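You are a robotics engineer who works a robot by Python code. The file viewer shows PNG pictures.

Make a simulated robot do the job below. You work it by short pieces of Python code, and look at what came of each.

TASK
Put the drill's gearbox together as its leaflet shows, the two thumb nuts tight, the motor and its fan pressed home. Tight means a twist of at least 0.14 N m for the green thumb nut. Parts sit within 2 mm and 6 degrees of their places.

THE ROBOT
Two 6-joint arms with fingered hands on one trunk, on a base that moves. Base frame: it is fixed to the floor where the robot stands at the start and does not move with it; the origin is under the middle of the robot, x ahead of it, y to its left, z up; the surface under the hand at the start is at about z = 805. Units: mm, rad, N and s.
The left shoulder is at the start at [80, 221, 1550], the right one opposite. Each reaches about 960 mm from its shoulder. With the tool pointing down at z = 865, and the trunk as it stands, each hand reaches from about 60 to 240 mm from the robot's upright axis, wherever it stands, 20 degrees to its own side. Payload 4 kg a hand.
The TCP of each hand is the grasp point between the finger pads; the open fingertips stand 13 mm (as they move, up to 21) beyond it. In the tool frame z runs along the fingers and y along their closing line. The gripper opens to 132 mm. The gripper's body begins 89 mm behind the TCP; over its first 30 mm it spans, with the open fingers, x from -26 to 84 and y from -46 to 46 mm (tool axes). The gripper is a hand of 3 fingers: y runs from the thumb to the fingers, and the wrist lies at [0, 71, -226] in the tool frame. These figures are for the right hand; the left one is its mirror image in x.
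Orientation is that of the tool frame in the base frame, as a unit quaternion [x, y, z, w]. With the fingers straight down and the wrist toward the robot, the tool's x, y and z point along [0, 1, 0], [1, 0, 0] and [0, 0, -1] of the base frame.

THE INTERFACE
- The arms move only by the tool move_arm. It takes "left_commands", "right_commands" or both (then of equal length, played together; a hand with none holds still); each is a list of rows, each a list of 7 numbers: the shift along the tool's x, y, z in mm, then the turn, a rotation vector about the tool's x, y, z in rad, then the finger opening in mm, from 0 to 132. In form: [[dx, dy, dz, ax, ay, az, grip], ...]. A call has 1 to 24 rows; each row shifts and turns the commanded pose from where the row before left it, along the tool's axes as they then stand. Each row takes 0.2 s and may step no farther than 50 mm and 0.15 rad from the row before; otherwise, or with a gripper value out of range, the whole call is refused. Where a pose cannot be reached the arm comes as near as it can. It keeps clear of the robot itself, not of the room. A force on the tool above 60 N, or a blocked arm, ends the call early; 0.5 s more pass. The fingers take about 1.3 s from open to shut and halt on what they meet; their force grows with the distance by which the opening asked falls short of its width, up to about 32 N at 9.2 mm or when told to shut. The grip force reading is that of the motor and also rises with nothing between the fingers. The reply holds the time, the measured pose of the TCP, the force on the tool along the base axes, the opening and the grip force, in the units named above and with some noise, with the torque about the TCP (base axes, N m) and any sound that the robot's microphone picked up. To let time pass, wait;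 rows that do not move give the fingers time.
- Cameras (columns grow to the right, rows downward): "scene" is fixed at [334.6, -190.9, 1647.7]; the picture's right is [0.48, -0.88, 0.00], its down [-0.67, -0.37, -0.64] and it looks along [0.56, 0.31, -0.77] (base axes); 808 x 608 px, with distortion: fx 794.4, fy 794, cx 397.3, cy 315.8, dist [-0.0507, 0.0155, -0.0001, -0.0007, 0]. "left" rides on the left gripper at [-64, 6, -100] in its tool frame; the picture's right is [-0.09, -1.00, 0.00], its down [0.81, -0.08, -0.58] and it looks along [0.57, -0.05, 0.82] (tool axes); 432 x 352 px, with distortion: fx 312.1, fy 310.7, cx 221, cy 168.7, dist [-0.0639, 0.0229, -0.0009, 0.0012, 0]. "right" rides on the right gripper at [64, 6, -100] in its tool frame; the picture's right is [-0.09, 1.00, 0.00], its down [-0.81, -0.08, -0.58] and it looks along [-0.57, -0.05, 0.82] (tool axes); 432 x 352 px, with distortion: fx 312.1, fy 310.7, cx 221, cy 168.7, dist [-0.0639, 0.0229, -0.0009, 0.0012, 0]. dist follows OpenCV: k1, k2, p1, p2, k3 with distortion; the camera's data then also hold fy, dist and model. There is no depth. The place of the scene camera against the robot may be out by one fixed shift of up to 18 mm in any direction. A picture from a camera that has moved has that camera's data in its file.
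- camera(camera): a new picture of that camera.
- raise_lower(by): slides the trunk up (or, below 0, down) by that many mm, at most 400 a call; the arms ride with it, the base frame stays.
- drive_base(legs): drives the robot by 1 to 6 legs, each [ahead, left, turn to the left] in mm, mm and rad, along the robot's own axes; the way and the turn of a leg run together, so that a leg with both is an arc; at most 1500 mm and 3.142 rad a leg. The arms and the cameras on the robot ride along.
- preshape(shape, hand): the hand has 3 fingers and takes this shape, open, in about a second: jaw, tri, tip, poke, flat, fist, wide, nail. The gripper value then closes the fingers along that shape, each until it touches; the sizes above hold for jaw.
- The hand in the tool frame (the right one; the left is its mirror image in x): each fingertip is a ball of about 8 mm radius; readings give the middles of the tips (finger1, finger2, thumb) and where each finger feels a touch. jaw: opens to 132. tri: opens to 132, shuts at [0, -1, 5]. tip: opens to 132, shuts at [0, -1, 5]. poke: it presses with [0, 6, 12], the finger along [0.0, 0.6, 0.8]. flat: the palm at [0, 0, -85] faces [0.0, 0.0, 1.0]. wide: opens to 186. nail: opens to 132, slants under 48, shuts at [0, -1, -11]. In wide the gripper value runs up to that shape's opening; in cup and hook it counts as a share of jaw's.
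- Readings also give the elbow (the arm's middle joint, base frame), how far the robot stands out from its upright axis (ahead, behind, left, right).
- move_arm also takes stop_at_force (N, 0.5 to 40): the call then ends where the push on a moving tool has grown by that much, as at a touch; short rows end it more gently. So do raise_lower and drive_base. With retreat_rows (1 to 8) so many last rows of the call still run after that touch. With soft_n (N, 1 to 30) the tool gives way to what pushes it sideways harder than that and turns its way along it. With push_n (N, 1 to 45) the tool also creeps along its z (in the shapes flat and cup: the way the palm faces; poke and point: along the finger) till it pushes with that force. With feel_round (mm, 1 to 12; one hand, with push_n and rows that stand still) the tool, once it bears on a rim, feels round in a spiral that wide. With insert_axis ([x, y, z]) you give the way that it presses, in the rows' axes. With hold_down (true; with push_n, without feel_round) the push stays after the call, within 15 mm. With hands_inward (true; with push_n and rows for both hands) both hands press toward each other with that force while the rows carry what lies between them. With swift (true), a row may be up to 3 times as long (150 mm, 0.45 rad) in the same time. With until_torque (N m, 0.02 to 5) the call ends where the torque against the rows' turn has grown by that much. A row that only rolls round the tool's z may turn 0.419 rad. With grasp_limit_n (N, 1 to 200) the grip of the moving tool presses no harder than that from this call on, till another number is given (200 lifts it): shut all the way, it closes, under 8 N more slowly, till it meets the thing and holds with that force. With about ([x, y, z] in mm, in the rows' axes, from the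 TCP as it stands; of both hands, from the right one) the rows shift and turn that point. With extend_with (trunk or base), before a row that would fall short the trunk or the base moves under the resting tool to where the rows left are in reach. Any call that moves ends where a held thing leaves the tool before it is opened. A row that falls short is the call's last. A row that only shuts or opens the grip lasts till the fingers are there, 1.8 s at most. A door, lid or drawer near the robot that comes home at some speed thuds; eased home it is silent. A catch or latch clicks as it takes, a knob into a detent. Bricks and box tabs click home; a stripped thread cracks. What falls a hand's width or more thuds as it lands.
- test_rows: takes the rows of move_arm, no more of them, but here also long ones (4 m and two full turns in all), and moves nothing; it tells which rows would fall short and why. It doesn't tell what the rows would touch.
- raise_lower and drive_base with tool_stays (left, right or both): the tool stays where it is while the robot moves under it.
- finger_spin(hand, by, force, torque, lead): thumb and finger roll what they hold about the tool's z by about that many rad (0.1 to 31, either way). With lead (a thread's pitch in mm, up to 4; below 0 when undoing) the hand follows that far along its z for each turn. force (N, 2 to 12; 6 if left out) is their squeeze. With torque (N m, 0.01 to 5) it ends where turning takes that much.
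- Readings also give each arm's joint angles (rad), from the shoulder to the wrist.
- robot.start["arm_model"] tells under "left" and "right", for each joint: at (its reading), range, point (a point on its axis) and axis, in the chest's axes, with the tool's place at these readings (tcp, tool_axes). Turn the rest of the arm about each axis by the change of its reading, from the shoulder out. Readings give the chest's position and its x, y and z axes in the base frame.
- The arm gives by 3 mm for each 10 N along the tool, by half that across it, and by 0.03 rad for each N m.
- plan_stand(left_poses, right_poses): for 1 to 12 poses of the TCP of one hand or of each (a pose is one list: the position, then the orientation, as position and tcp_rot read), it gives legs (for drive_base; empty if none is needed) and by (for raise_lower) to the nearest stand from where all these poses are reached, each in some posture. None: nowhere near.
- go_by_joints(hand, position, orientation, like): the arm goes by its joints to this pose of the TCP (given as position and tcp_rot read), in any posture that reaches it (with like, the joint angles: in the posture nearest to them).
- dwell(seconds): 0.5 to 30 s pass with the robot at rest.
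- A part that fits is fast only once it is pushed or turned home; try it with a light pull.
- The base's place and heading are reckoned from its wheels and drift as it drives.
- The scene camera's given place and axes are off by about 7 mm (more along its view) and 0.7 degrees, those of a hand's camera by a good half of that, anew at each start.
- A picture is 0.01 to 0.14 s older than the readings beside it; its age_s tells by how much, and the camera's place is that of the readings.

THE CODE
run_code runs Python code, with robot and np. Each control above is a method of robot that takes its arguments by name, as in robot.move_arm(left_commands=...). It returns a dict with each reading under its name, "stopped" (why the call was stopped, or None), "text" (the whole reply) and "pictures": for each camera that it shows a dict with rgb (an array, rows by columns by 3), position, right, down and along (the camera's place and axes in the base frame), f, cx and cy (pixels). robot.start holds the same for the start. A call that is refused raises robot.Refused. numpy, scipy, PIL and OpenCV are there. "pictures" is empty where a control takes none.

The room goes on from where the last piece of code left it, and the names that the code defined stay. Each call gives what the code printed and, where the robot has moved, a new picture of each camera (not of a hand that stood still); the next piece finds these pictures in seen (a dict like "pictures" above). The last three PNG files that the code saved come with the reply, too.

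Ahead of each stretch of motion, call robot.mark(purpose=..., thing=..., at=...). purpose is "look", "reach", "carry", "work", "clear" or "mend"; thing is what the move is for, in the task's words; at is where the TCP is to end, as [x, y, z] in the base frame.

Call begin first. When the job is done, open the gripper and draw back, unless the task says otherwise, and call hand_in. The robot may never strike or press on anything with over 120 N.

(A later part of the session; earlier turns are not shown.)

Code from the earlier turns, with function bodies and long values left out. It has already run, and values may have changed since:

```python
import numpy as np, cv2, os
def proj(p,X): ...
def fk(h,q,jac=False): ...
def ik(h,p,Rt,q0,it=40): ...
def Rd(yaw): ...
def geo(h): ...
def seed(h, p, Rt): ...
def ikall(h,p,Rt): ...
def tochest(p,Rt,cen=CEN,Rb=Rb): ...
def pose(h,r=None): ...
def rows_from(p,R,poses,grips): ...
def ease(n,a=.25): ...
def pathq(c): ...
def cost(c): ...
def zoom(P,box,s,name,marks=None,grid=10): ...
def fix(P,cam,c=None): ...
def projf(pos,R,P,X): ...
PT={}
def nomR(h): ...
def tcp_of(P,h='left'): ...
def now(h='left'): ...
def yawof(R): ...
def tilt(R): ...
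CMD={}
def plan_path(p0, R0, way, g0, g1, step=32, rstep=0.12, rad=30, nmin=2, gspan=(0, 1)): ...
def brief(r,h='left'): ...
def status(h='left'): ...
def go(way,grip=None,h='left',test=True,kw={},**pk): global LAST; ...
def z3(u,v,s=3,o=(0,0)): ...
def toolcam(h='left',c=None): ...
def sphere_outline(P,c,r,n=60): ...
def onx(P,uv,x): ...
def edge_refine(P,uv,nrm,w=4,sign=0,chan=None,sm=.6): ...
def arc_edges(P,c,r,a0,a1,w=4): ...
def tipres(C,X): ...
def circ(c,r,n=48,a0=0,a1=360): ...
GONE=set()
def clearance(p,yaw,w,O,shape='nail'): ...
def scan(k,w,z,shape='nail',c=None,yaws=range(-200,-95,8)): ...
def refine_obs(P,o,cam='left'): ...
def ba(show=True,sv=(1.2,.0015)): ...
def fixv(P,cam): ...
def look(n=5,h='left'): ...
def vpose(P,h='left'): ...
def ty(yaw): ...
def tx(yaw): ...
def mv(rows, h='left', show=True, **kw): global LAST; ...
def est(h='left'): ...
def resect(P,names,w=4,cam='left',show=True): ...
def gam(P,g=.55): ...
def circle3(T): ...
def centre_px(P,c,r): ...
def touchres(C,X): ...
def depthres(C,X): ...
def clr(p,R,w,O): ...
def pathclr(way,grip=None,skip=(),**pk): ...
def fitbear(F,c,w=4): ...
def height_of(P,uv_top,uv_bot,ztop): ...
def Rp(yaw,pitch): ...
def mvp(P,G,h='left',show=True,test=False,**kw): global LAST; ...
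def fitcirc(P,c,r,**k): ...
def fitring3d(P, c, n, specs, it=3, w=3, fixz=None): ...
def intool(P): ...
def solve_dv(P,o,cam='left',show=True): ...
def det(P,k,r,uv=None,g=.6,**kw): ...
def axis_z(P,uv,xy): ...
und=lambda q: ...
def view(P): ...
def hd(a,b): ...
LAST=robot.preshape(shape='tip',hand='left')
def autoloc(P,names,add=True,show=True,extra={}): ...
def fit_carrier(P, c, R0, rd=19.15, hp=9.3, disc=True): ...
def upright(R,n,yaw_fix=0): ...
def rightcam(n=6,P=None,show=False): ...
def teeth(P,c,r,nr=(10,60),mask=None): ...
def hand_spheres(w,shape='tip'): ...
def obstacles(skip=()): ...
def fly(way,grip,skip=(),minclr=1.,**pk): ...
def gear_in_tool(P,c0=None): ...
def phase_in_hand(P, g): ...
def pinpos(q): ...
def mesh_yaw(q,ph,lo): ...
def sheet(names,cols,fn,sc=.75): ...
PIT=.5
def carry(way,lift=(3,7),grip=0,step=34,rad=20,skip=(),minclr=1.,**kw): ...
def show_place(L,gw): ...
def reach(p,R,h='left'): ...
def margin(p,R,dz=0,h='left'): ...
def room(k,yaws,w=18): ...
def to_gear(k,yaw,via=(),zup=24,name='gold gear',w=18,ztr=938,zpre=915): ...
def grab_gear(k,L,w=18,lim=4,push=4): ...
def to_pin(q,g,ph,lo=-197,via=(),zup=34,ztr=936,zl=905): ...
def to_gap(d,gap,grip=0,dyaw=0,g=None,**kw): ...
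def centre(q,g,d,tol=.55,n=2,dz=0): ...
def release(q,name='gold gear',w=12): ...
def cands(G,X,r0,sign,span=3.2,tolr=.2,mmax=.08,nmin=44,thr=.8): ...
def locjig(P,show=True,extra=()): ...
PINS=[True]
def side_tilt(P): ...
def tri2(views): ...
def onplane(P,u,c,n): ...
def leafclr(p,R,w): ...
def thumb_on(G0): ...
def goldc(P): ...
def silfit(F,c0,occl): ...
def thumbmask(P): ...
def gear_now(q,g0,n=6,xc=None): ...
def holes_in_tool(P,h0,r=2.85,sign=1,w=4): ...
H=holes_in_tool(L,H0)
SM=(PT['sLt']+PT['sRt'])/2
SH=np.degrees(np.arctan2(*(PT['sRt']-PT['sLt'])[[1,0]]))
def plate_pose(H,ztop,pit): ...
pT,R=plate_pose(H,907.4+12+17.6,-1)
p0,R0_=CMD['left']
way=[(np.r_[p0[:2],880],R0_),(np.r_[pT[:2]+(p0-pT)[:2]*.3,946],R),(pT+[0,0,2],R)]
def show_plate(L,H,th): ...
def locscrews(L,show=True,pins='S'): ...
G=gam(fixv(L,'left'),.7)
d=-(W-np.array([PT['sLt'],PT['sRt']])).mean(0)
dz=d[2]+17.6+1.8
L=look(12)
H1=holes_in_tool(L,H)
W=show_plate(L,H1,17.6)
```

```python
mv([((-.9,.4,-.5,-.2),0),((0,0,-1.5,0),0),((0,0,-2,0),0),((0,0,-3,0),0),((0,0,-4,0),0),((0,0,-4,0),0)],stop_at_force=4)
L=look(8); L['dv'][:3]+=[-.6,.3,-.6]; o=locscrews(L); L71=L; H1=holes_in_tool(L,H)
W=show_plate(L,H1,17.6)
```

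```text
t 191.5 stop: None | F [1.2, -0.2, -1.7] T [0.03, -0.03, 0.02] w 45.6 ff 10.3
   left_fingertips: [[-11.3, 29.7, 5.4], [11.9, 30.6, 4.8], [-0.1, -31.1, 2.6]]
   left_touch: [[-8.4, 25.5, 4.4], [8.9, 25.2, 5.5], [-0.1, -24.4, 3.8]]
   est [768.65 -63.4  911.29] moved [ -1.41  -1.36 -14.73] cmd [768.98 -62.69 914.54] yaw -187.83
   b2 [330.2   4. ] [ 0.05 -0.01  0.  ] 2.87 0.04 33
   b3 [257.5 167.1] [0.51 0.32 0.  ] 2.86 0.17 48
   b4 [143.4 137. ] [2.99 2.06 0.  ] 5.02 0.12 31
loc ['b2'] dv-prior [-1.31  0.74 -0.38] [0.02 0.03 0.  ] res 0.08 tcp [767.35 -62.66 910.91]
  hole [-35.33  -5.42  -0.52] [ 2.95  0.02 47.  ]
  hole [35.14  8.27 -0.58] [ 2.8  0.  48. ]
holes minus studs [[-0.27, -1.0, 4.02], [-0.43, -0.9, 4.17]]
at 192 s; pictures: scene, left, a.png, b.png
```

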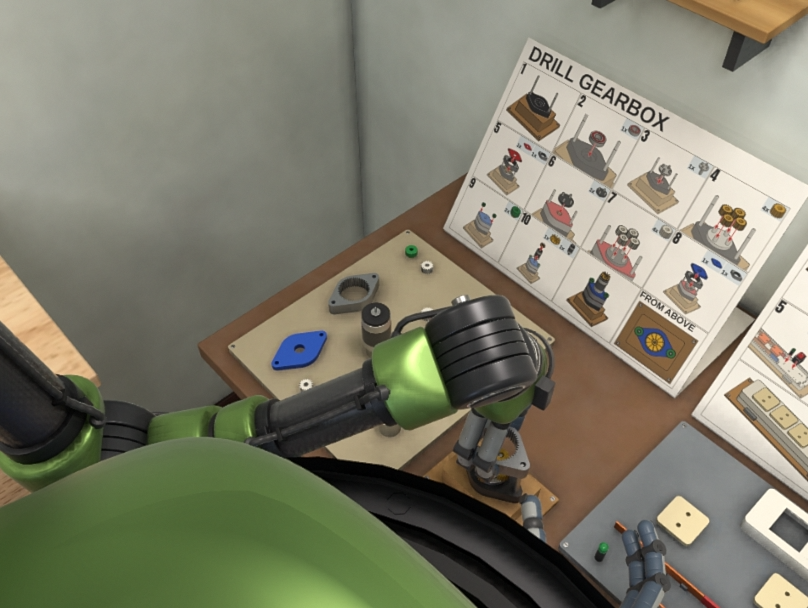

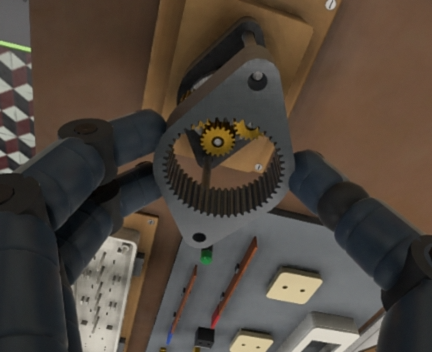

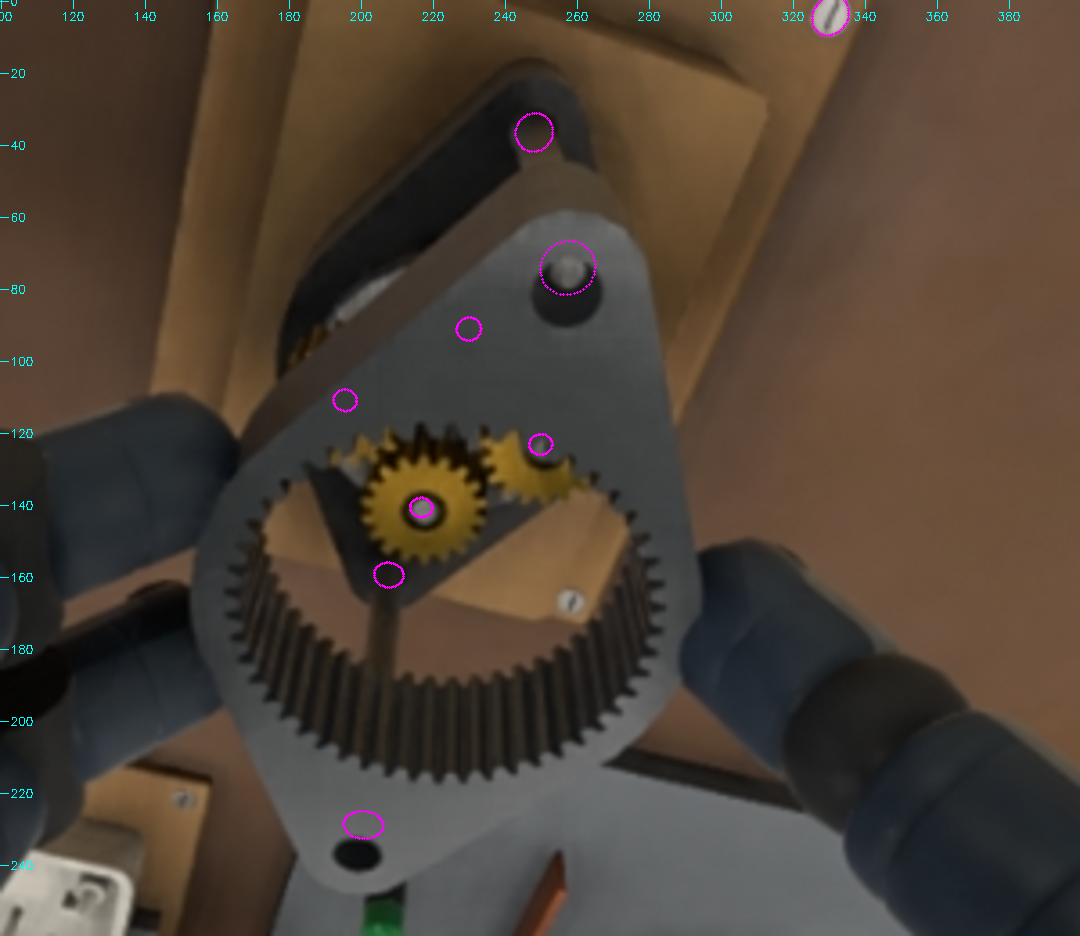

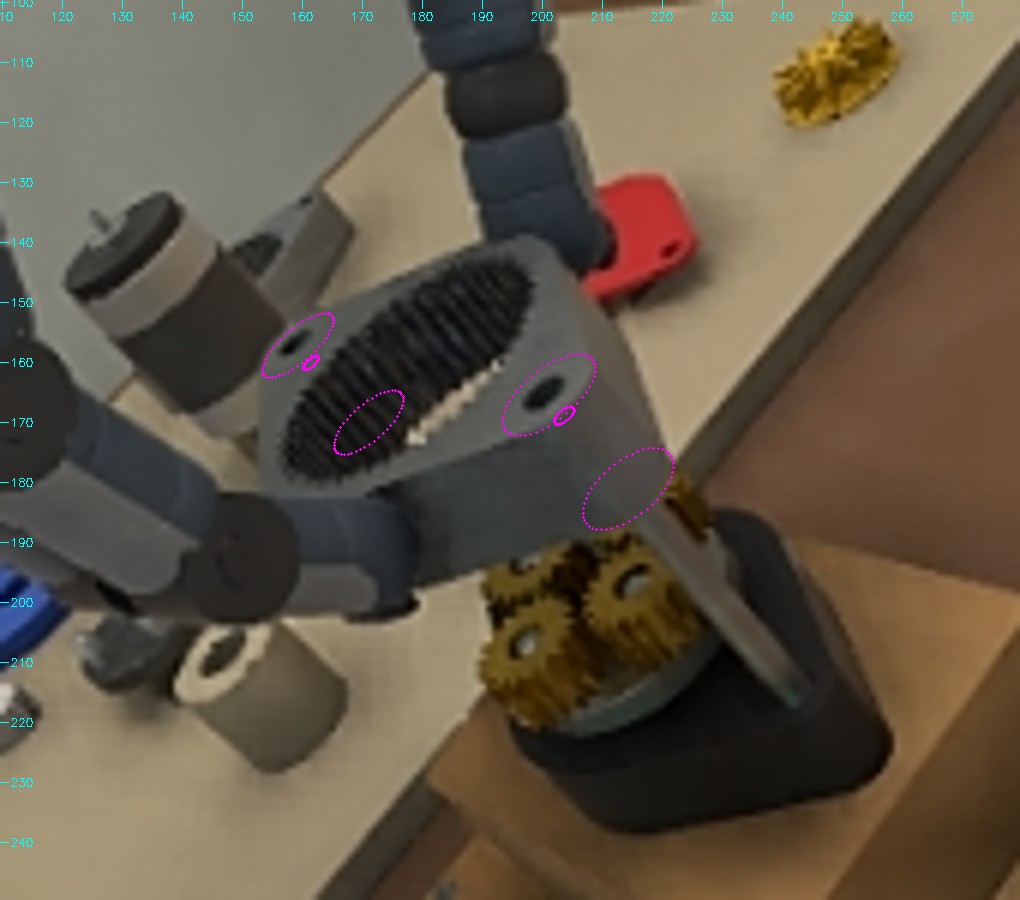

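```python
robot.mark(purpose='work',thing='ring gear',at=[767.7,-62.,868.])
mv([((0,.5,-5),0)]+[((0,0,-5),0)]*3+[((0,0,-3),0)]*4+[((0,0,-3),0)]*3+[((0,0,-1.5),0)]*3,stop_at_force=3.5)
L=look(8); L['dv'][:3]+=[-.6,.3,-.6]; o=locscrews(L); L72=L; H1=holes_in_tool(L,H)
W=show_plate(L,H1,17.6)
```

```text
t 194.9 stop: stopped in row 14 (left hand): the force on the tool changed by as much as was asked; the commanded pose now lies on the row's line, as far along as the tool got | F [-0.5, 0.0, 0.4] T [0.02, 0.02, 0.02] w 39.8 ff 10.3
   left_fingertips: [[-11.5, 26.8, 5.4], [12.1, 26.5, 4.8], [0.2, -27.5, 3.0]]
   left_touch: [[-10.7, 25.2, 5.2], [10.0, 25.4, 4.6], [-0.1, -23.8, 2.3]]
   stopped in row 14 (left hand): the force on the tool changed by as much as was asked; the commanded pose now lies on the row's line, as far along as the tool got
   est [769.14 -63.23 869.12] moved [  0.49   0.16 -42.17] cmd [769.14 -63.23 869.12] yaw -187.96
   b2 [354.8  15.8] [ 0.03 -0.02  0.  ] 2.85 0.04 48
   b3 [262.2 203.6] [0.22 0.61 0.  ] 1.33 0.04 39
   b4 [127.8 170.6] [0.61 0.49 0.  ] 2.3 0.2 47
loc ['b2'] dv-prior [-1.45  0.84 -0.54] [0.02 0.03 0.  ] res 0.07 tcp [767.69 -62.4  868.58]
  hole [-35.49  -5.24  -0.52] [ 3.12  0.03 31.  ]
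  hole [35.05  8.49 -0.58] [ 3.02  0.03 48.  ]
holes minus studs [[0.01, -0.57, -38.34], [-0.37, -0.48, -38.11]]
at 195 s; pictures: scene, left, a.png, b.png
```

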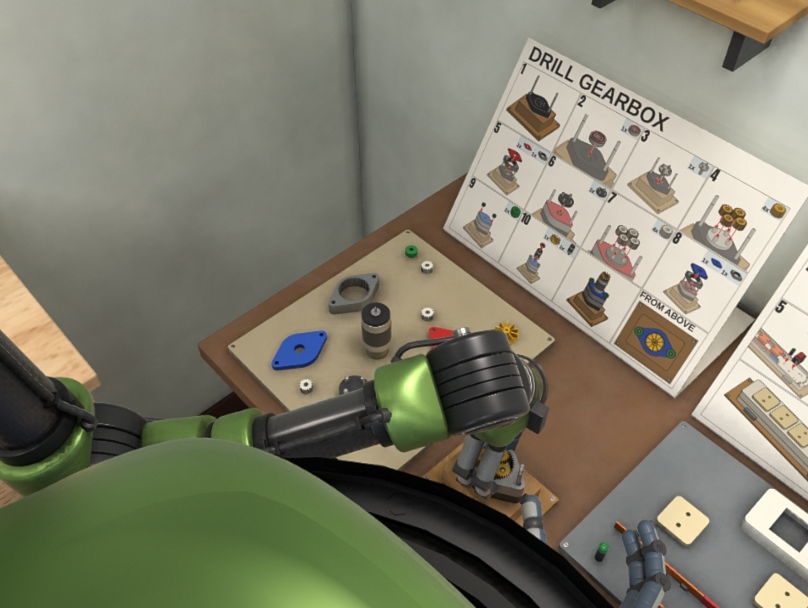

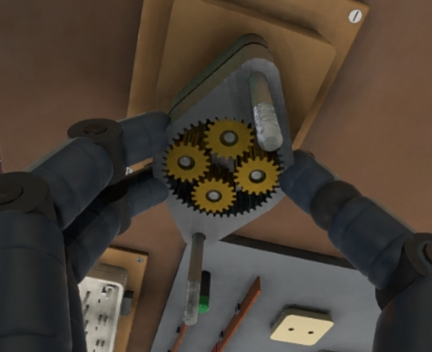

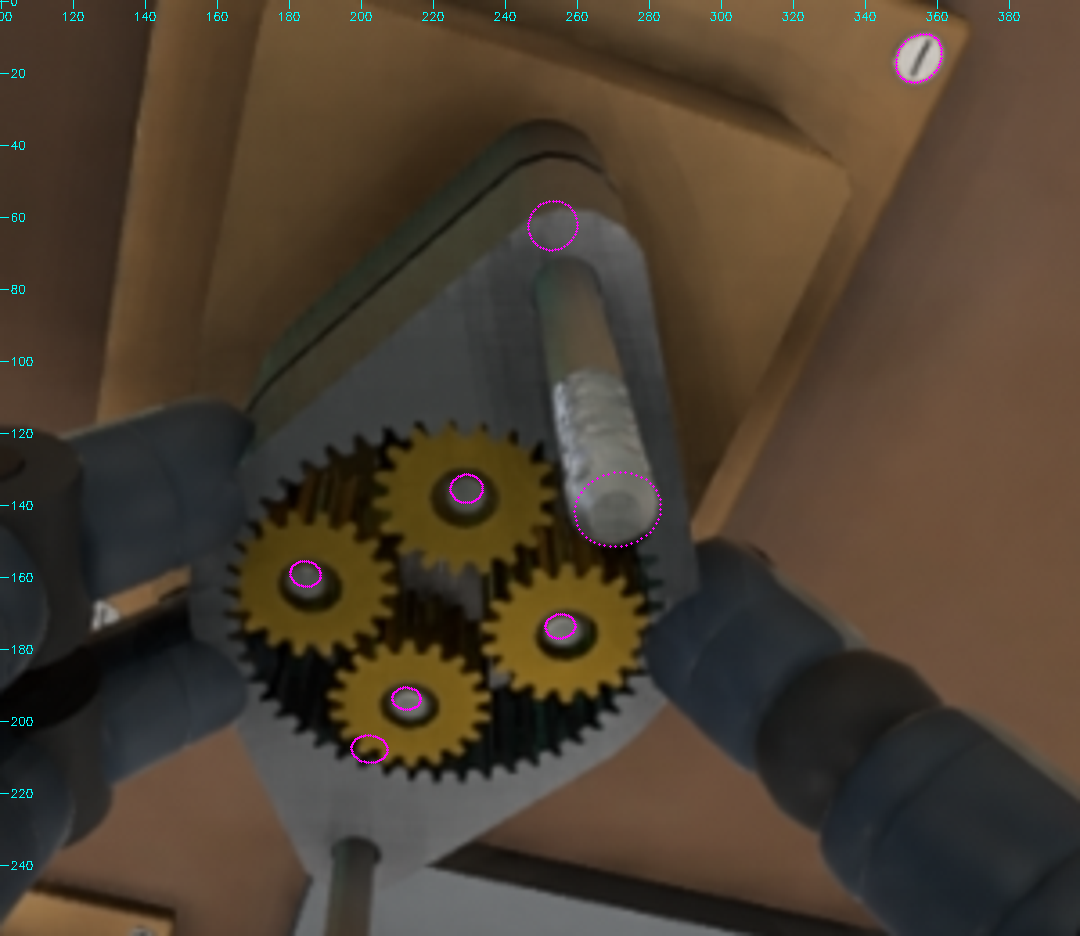

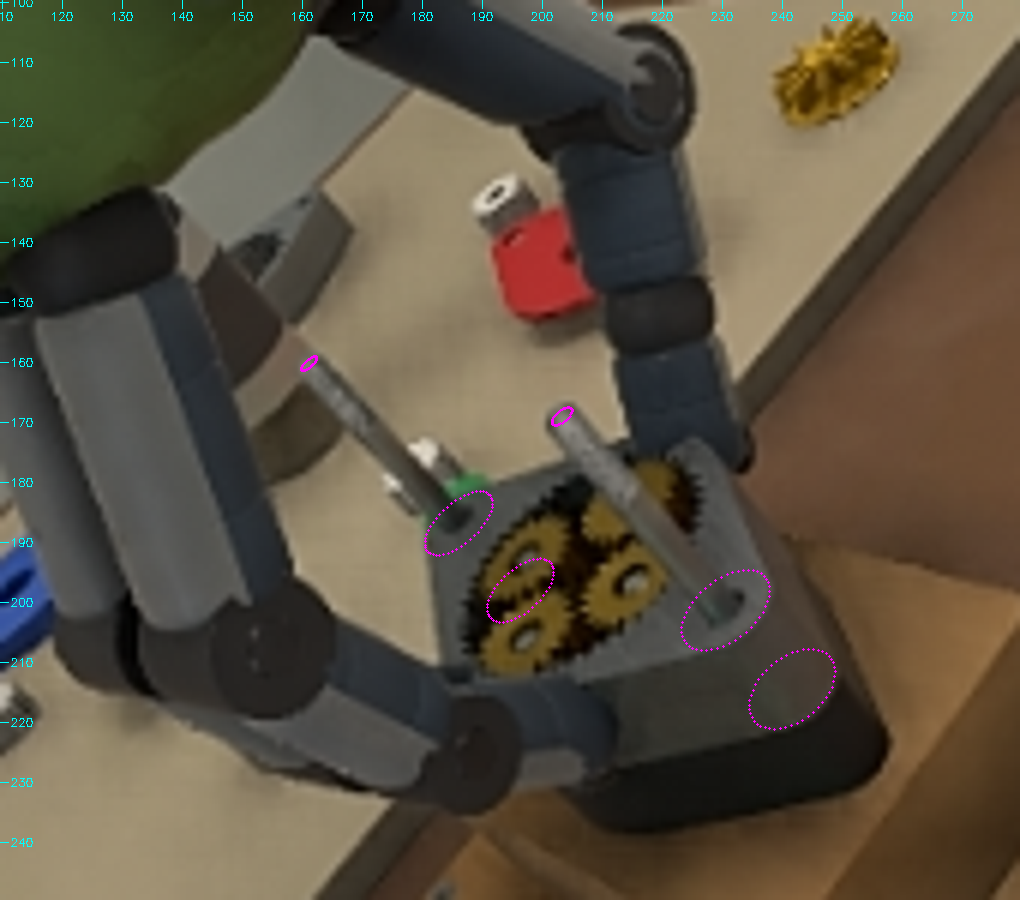

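```python
robot.mark(purpose='clear',thing='ring gear',at=[769.,-63.,935.])
mv([((0,0,0),58),((0,0,0),58)],grasp_limit_n=200)
L=look(10); PINS[0]=False; o=locjig(L); L73=L; F=fixv(L,'left'); G=gam(F,.7)
zoom(F,(130,20,330,260),4.5,'/tmp/a.png',marks=[proj(F,circ(np.r_[SM[:2],868.4],25.5))]+[proj(F,circ(np.r_[PT[k][:2],868.4],6.9)) for k in ('sLt','sRt')],grid=20)
Q=rightcam(10); zoom(gam(Q,.6),(170,160,270,250),10,'/tmp/b.png',marks=[proj(Q,circ(np.r_[PT[k][:2],868.4],6.9)) for k in ('sLt','sRt')],grid=10)
for q in 'NWSE':
    c,r,m,e=fitcirc(G,pinpos(q)+[0.3,-.7,0],3.1,w=3,sign=1,thr=1.5,it=3); c2,r2,m2,e2=fitcirc(G,pinpos(q)+[0.3,-.5,0],1.7,w=2,sign=-1,thr=.8,it=3); print(q,'bore',c-pinpos(q),round(r,2),round(m,2),'pin',c2-pinpos(q),round(r2,2),round(m2,2),teeth(G,c,8.2))
```

```text
t 196.3 stop: None | F [0.3, -1.5, 0.0] T [-0.02, 0.01, 0.02] w 57.3 ff 0.0
   left_mean force: [0.17, -0.03, 0.53]
   left_fingertips: [[-11.9, 35.9, 5.1], [12.4, 36.3, 5.3], [-0.4, -38.0, 4.7]]
   est [767.77 -62.61 868.2 ] moved [-1.37  0.63 -0.92] cmd [769.14 -63.23 869.12] yaw -187.91
loc ['sLt', 'b2'] dv-prior [ 0.08 -0.15 -2.33] [-0.04 -0.02 -0.02] res 0.25 tcp [767.85 -62.76 865.87]
N bore [ 0.53 -0.08  0.  ] 3.21 0.04 pin [0.68 0.24 0.  ] 1.89 0.05 (18, 2.32, 21.7)
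W bore [ 1.39 -0.35  0.  ] 3.23 0.04 pin [1.09 0.02 0.  ] 1.86 0.03 (18, -4.63, 26.8)
S bore [1.25 0.45 0.  ] 3.21 0.04 pin [1.25 0.53 0.  ] 1.9 0.02 (18, 7.73, 35.7)
E bore [1.17 0.22 0.  ] 3.21 0.04 pin [0.91 0.55 0.  ] 1.87 0.02 (18, -8.63, 34.1)
at 196 s; pictures: scene, left, a.png, b.png
```

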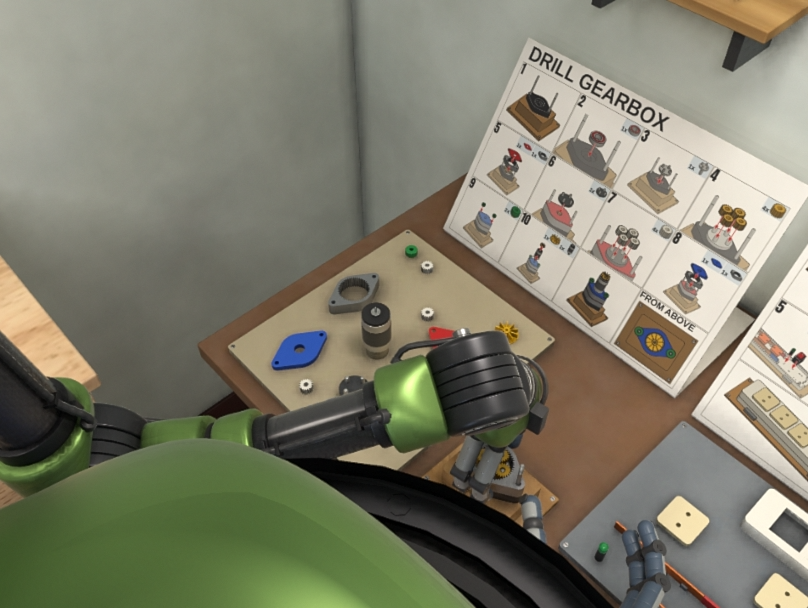

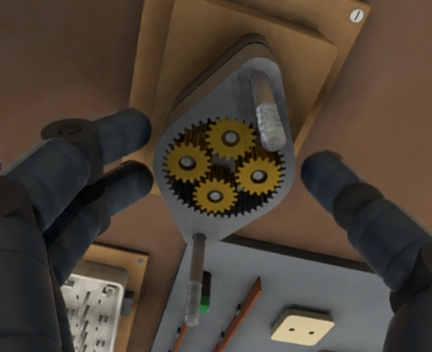

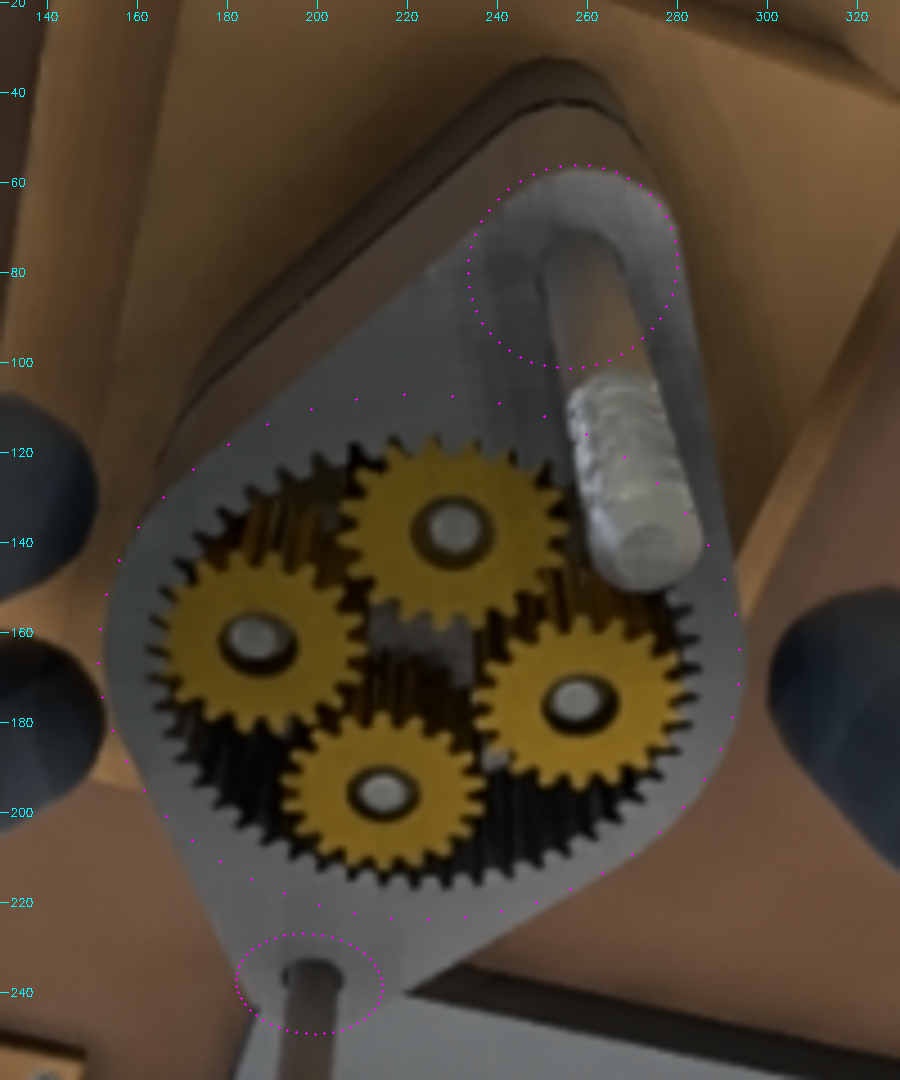

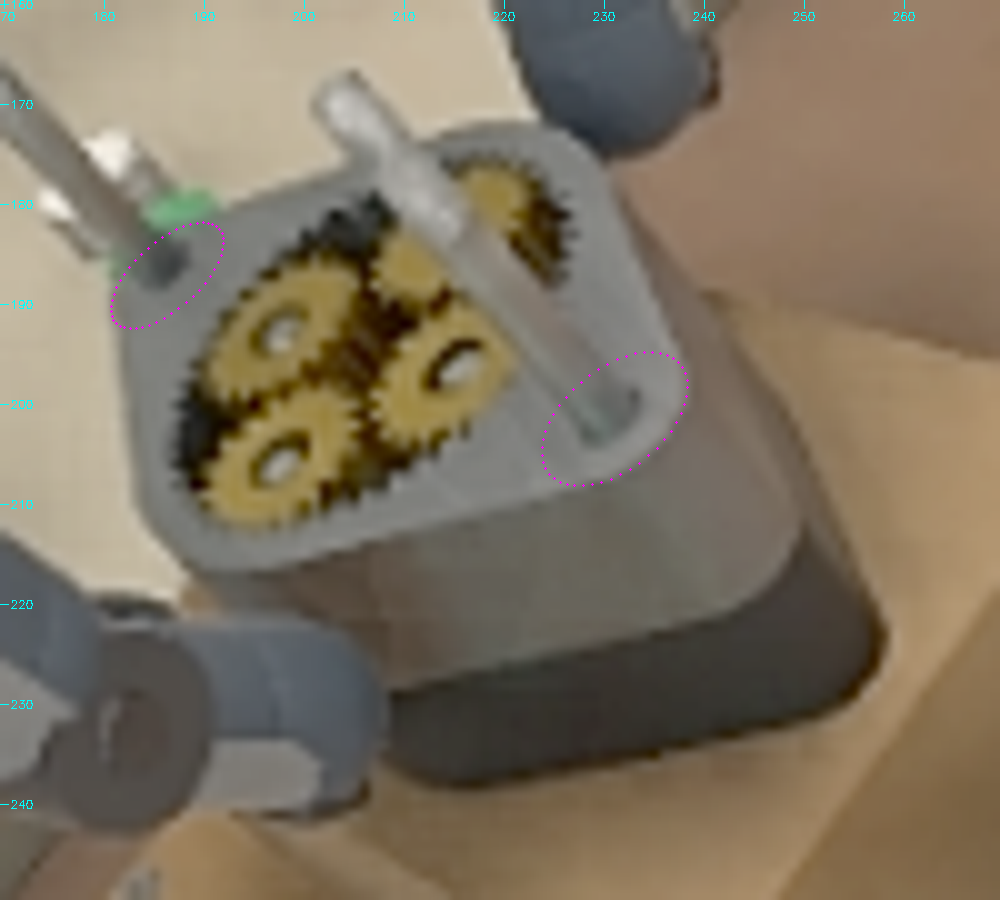

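```python
cR=(PT['redL']+PT['redR'])/2; print(cR,np.degrees(np.arctan2(*(PT['redL']-PT['redR'])[[1,0]])))
PRd=np.array([0,1.6,5.0]); O=obstacles(('red',))
for yaw in (-196,-193,-190,-187):
    R=Rp(yaw,PIT); pT=cR-R@PRd; print(yaw,clr(pT,R,58,O),margin(pT,R),margin(pT+[0,0,100],R))
R=Rp(-191,PIT); pT=cR-R@PRd; p0,R0_=CMD['left']
way=[(np.r_[p0[:2],936],R0_),(np.r_[p0[:2]+[50,25],936],Rp(-189,0)),(pT+[-10,-8,70],R),(pT+[0,0,28],R)]
robot.mark(purpose='reach',thing='red plate',at=[float(x) for x in pT])
fly(way,58,step=32,rad=22)
L=look(8); o=autoloc(L,['w2','w4','w1','nutB','redL','redR','rAN','rAF']); L74=L
F=fixv(L,'left'); zoom(gam(F,.7),(100,0,360,260),4,'/tmp/a.png',marks=[proj(F,circ(cR,25.5)),proj(F,circ(PT['redL'],2.85)),proj(F,circ(PT['redR'],2.85))],grid=20)
Q=rightcam(10); zoom(gam(Q,.7),(160,90,260,170),11,'/tmp/b.png',grid=10)
```

```text
[925.17  64.64 819.13] 70.93712375279715
-196 (19.2, 'w4') 0.03 -0.0
-193 (20.3, 'w4') 0.1 0.05
-190 (19.7, 'w4') 0.17 0.11
-187 (18.8, 'w4') 0.23 0.17
rows 12 min clearance (15.9, 'stud')
t 199.3 stop: None | F [0.0, 0.2, -0.3] T [0.0, 0.01, 0.03] w 57.4 ff 0.1
   left_fingertips: [[-11.9, 35.9, 5.1], [12.4, 36.3, 5.3], [-0.4, -38.0, 4.7]]
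tcp [924.83  66.65 853.6 ] yaw -190.75 tilt [0.44 0.14] | cmd [926.7   64.35 852.14] -191.00
loc ['w4', 'redL', 'redR'] dv-prior [-0.05  0.36 -0.62] [0.01 0.01 0.01] res 0.58 tcp [924.11  66.88 852.88]
rejected [('nutB', 2.5, 9.0, 0)]
at 199 s; pictures: scene, left, a.png, b.png
```

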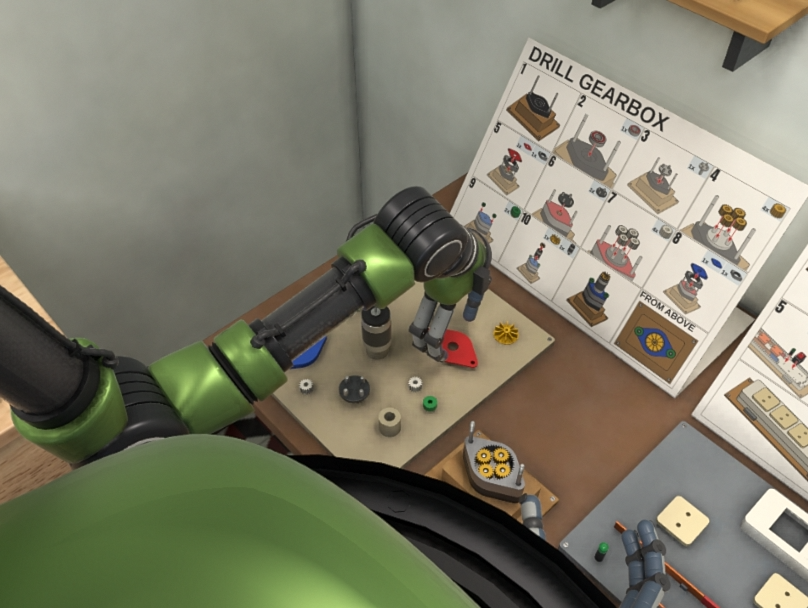

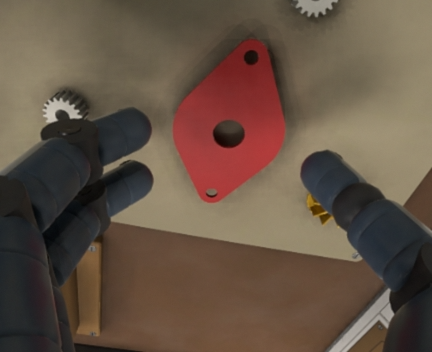

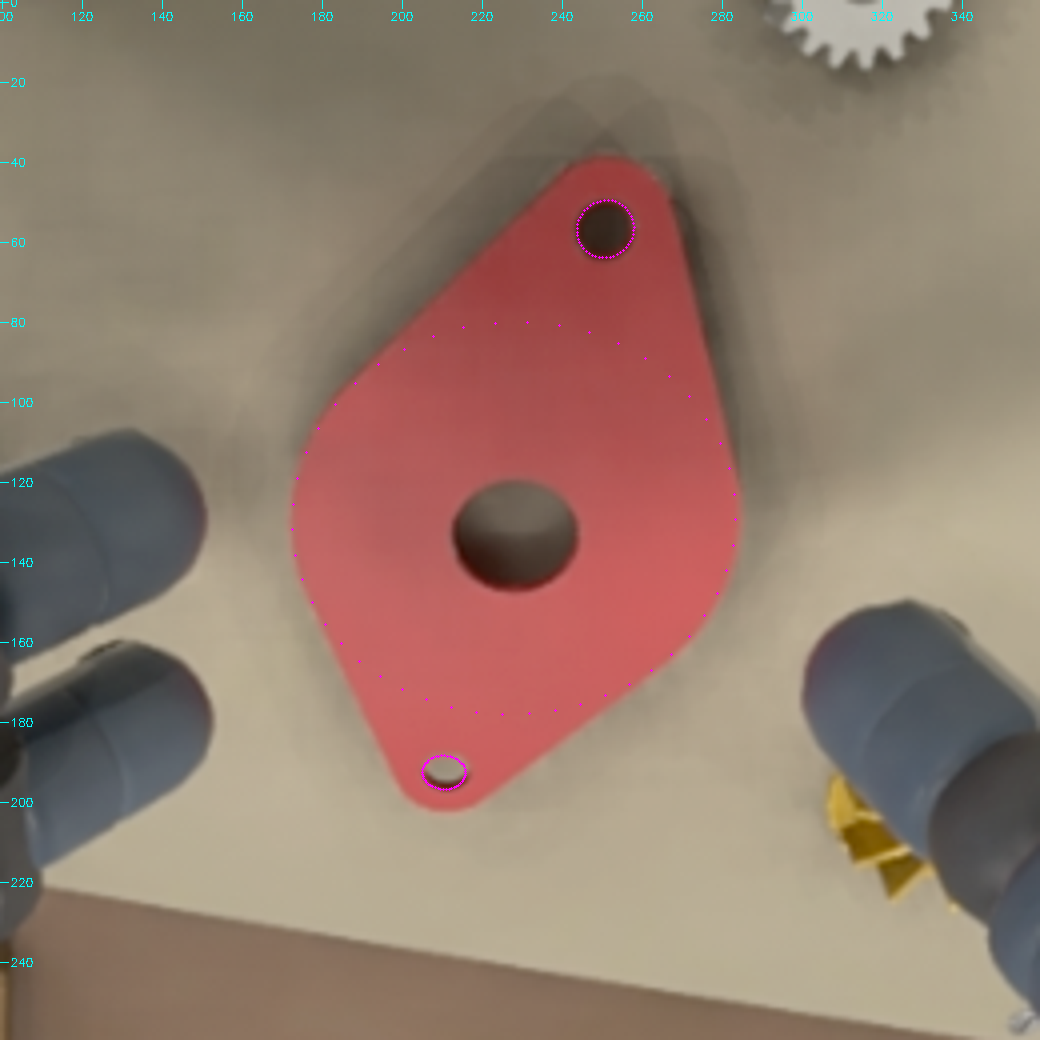

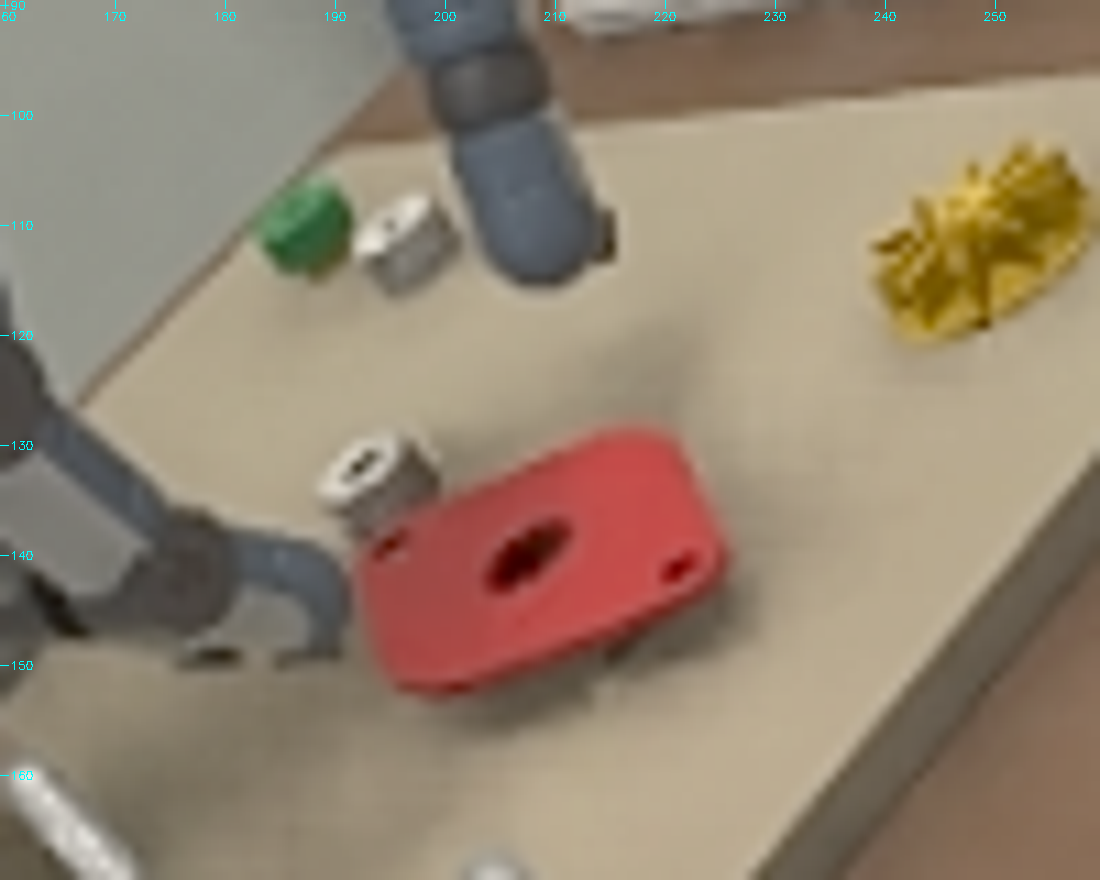

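```python
p,R=vpose(L74); d=cR-(p+R@PRd); print(d); dz=d[2]+1.6; w=58
mv([((d[0]*.6,d[1]*.6,dz*.25),w),((d[0]*.4,d[1]*.4,dz*.4),w),((0,0,dz*.25),w),((0,0,dz*.1),w)])
assert LAST['left_contact_force'][2]<8
mv([((0,0,-.5),w),((0,0,0),w),((0,0,0),w)],push_n=5)
mv([((0,0,0),0),((0,0,0),0)],push_n=5,grasp_limit_n=4)
L=look(6); o=autoloc(L,['w2','w4','w1','nutB'],add=False); L75=L
p,R=vpose(L); H0=np.array([R.T@(PT[k]-p) for k in ('redL','redR')]); H=holes_in_tool(L,H0); print(H0,np.linalg.norm(H[0]-H[1]))
Q=rightcam(10); zoom(gam(Q,.7),(160,90,260,170),11,'/tmp/b.png',grid=10)
```

```text
[  2.59  -2.55 -28.74]
t 200.6 stop: None | F [0.5, 0.4, 0.1] T [0.01, 0.04, 0.02] w 57.4 ff 0.1
   left_fingertips: [[-11.9, 35.9, 5.1], [12.4, 36.3, 5.3], [-0.4, -38.0, 4.7]]
   est [928.98  64.03 825.38] moved [  4.81  -2.49 -28.12] cmd [929.29  61.79 825.01] yaw -190.76
t 201.7 stop: None | F [1.0, -0.5, 6.6] T [0.04, 0.19, -0.04] w 57.6 ff 0.0
   left_mean force: [-0.11, 0.39, 5.96]
   left_fingertips: [[-11.7, 36.8, 5.2], [12.5, 37.2, 5.0], [-0.4, -38.0, 4.7]]
   left_touch: [[-10.0, 37.5, 14.0], [13.1, 37.3, 14.5], -]
   est [928.72  64.15 824.69] moved [-0.26  0.12 -0.69] cmd [928.72  64.15 824.69] yaw -190.77
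t 203.0 stop: None | F [-0.2, 0.2, 3.6] T [-0.04, 0.11, 0.01] w 45.0 ff 4.2
   left_mean force: [-1.42, 0.15, 4.67]
   left_fingertips: [[-12.0, 32.9, 5.3], [12.0, 31.4, 5.3], [0.2, -29.3, 3.7]]
   left_touch: [[-10.3, 30.3, 10.5], [10.3, 28.1, 8.2], [-1.4, -21.8, 4.8]]
   est [928.36  63.89 824.54] moved [-0.36 -0.25 -0.15] cmd [928.36  63.89 824.54] yaw -190.73
loc ['w4'] dv-prior [ 0.11 -0.42  0.11] [-0.01 -0.    0.  ] res 0.02 tcp [928.47  63.47 824.66]
rejected [('nutB', 2.5, 9.0, 0)]
  hole [-36.6   -2.1    5.65] [ 2.94  0.03 48.  ]
  hole [34.81  8.34  5.37] [ 3.25  0.02 29.  ]
[[-36.24  -1.75   5.65]
 [ 35.21   8.72   5.37]] 72.17253536606415
at 203 s; pictures: scene, left, b.png
```

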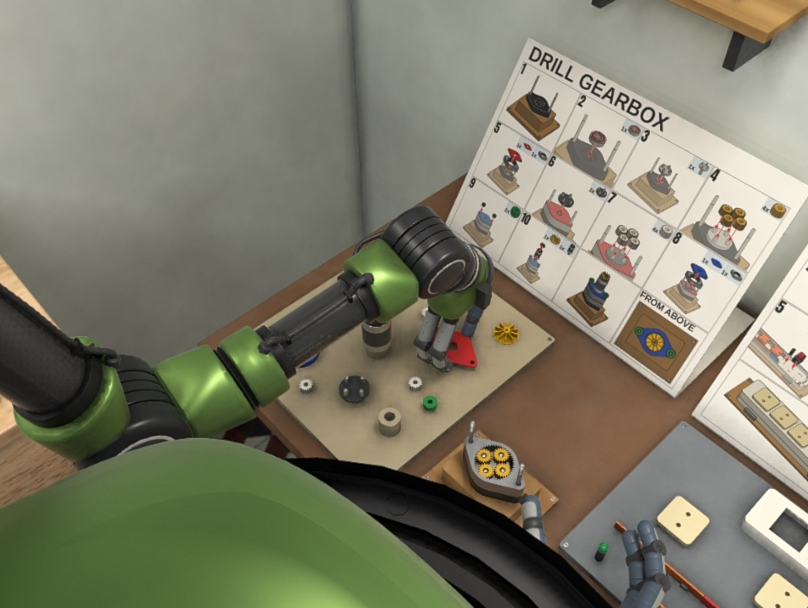

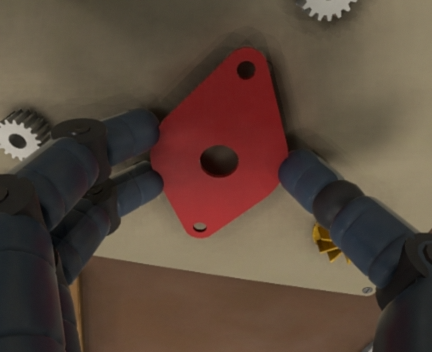

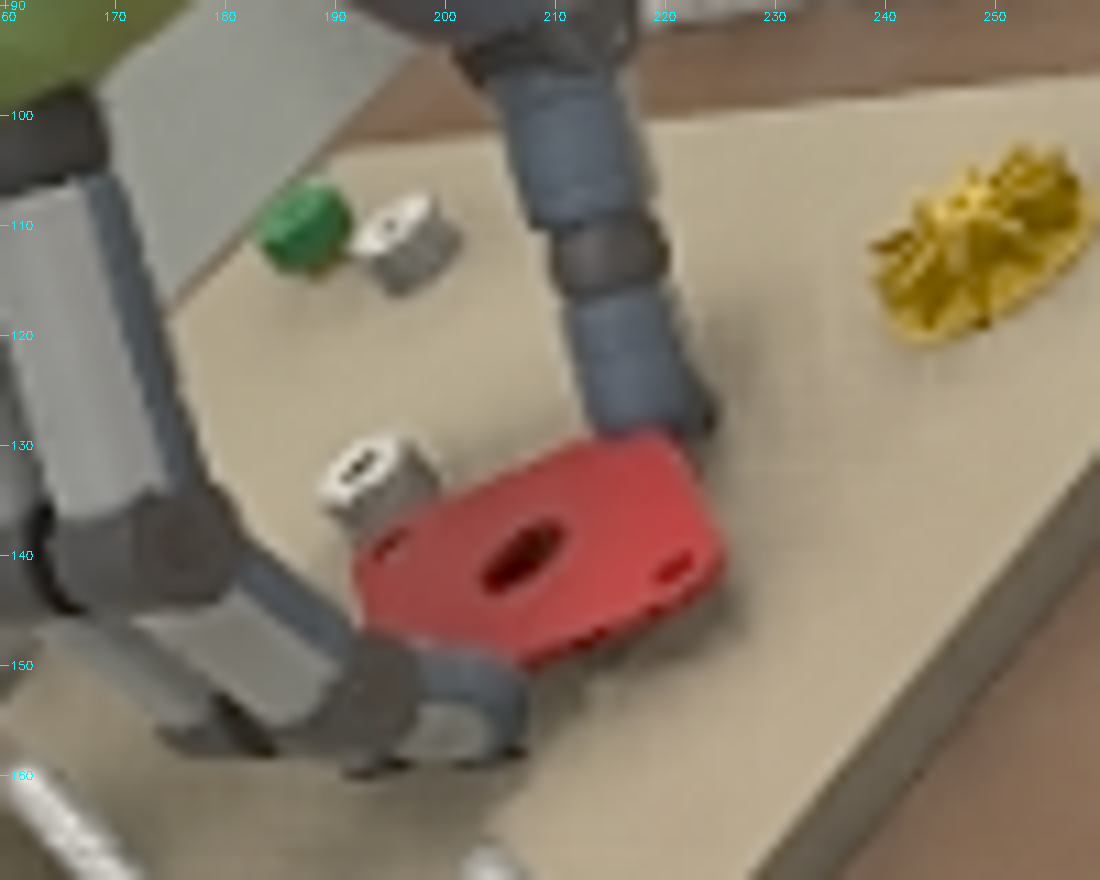

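```python
def chroma(P,a=0,b=1):
    Q=dict(P); x=P['rgb'].astype(float); c=np.clip((x[...,a]-x[...,b])*1.8,0,255).astype(np.uint8); Q['rgb']=np.dstack([c]*3); return Q
def red_in_tool(P,H):
    T=intool(chroma(P)); out=[]
    for h,r in ((H[0],2.85),(H[1],2.85),(H.mean(0),7.1)):
        c,r_,m,e=fitcirc(T,h,r,w=4,sign=1,thr=2,it=4); out.append(c); print('  ',c,round(r_,2),round(m,2),len(e))
    print('   spacing',np.linalg.norm(out[0]-out[1]),'mid err',(out[0]+out[1])/2-out[2])
    return np.array(out[:2])
H=red_in_tool(L75,H)
pT,R=plate_pose(H,907.4+1.6+9,PIT); print(pT,yawof(R),margin(pT,R)); p0,R0_=CMD['left']
robot.mark(purpose='carry',thing='red plate',at=[float(pT[0]),float(pT[1]),875.5])
way=[(np.r_[p0[:2],880],R0_),(np.r_[pT[:2]+(p0-pT)[:2]*.35,938],R),(pT+[0,0,12],R),(pT+[0,0,2],R)]
carry(way,skip=('red',),step=34,grasp_limit_n=3); GONE.add('red')
L=look(8); L76=L; H1=red_in_tool(L,H); L['dv'][:3]+=[-.6,.3,-.6]; o=locscrews(L)
W=show_plate(L,H1,1.6)
```

```text
[-36.68  -2.02   5.65] 2.86 0.03 48
   [34.97  8.38  5.37] 2.83 0.01 48
   [-1.    3.14  5.51] 7.26 0.07 48
   spacing 72.40369256200839 mid err [0.14 0.04 0.  ]
[769.23 -62.83 923.54] -190.41475377196048 0.51
rows 12 min clr (17.1, 'stud')
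t 206.0 stop: None | F [1.4, 0.2, -0.9] T [0.04, -0.03, -0.02] w 44.6 ff 3.1
   left_fingertips: [[-12.0, 32.9, 5.3], [12.0, 31.4, 5.3], [0.2, -29.3, 3.7]]
   left_touch: [[-11.3, 25.8, 5.3], [7.6, 26.1, 5.5], [-1.8, -22.1, 6.7]]
   est [768.22 -63.93 924.19] moved [-160.14 -127.82   99.65] cmd [769.23 -62.83 925.54] yaw -190.28 tilt [ 0.32 -0.01]
   [-36.87  -2.4    5.65] 2.87 0.03 48
   [34.9   8.05  5.37] 2.76 0.05 48
   [-1.42  2.7   5.51] 7.22 0.08 48
   spacing 72.52457900995623 mid err [0.44 0.12 0.  ]
   b3 [256.2 155. ] [0. 0. 0.] 2.85 9.0 0
   b4 [145.6 131. ] [-0.13 -0.2   0.  ] 4.38 0.08 36
holes minus studs [[-1.21, -0.38, 10.58], [-1.3, -1.08, 10.76]]
at 206 s; pictures: scene, left, a.png, b.png
```

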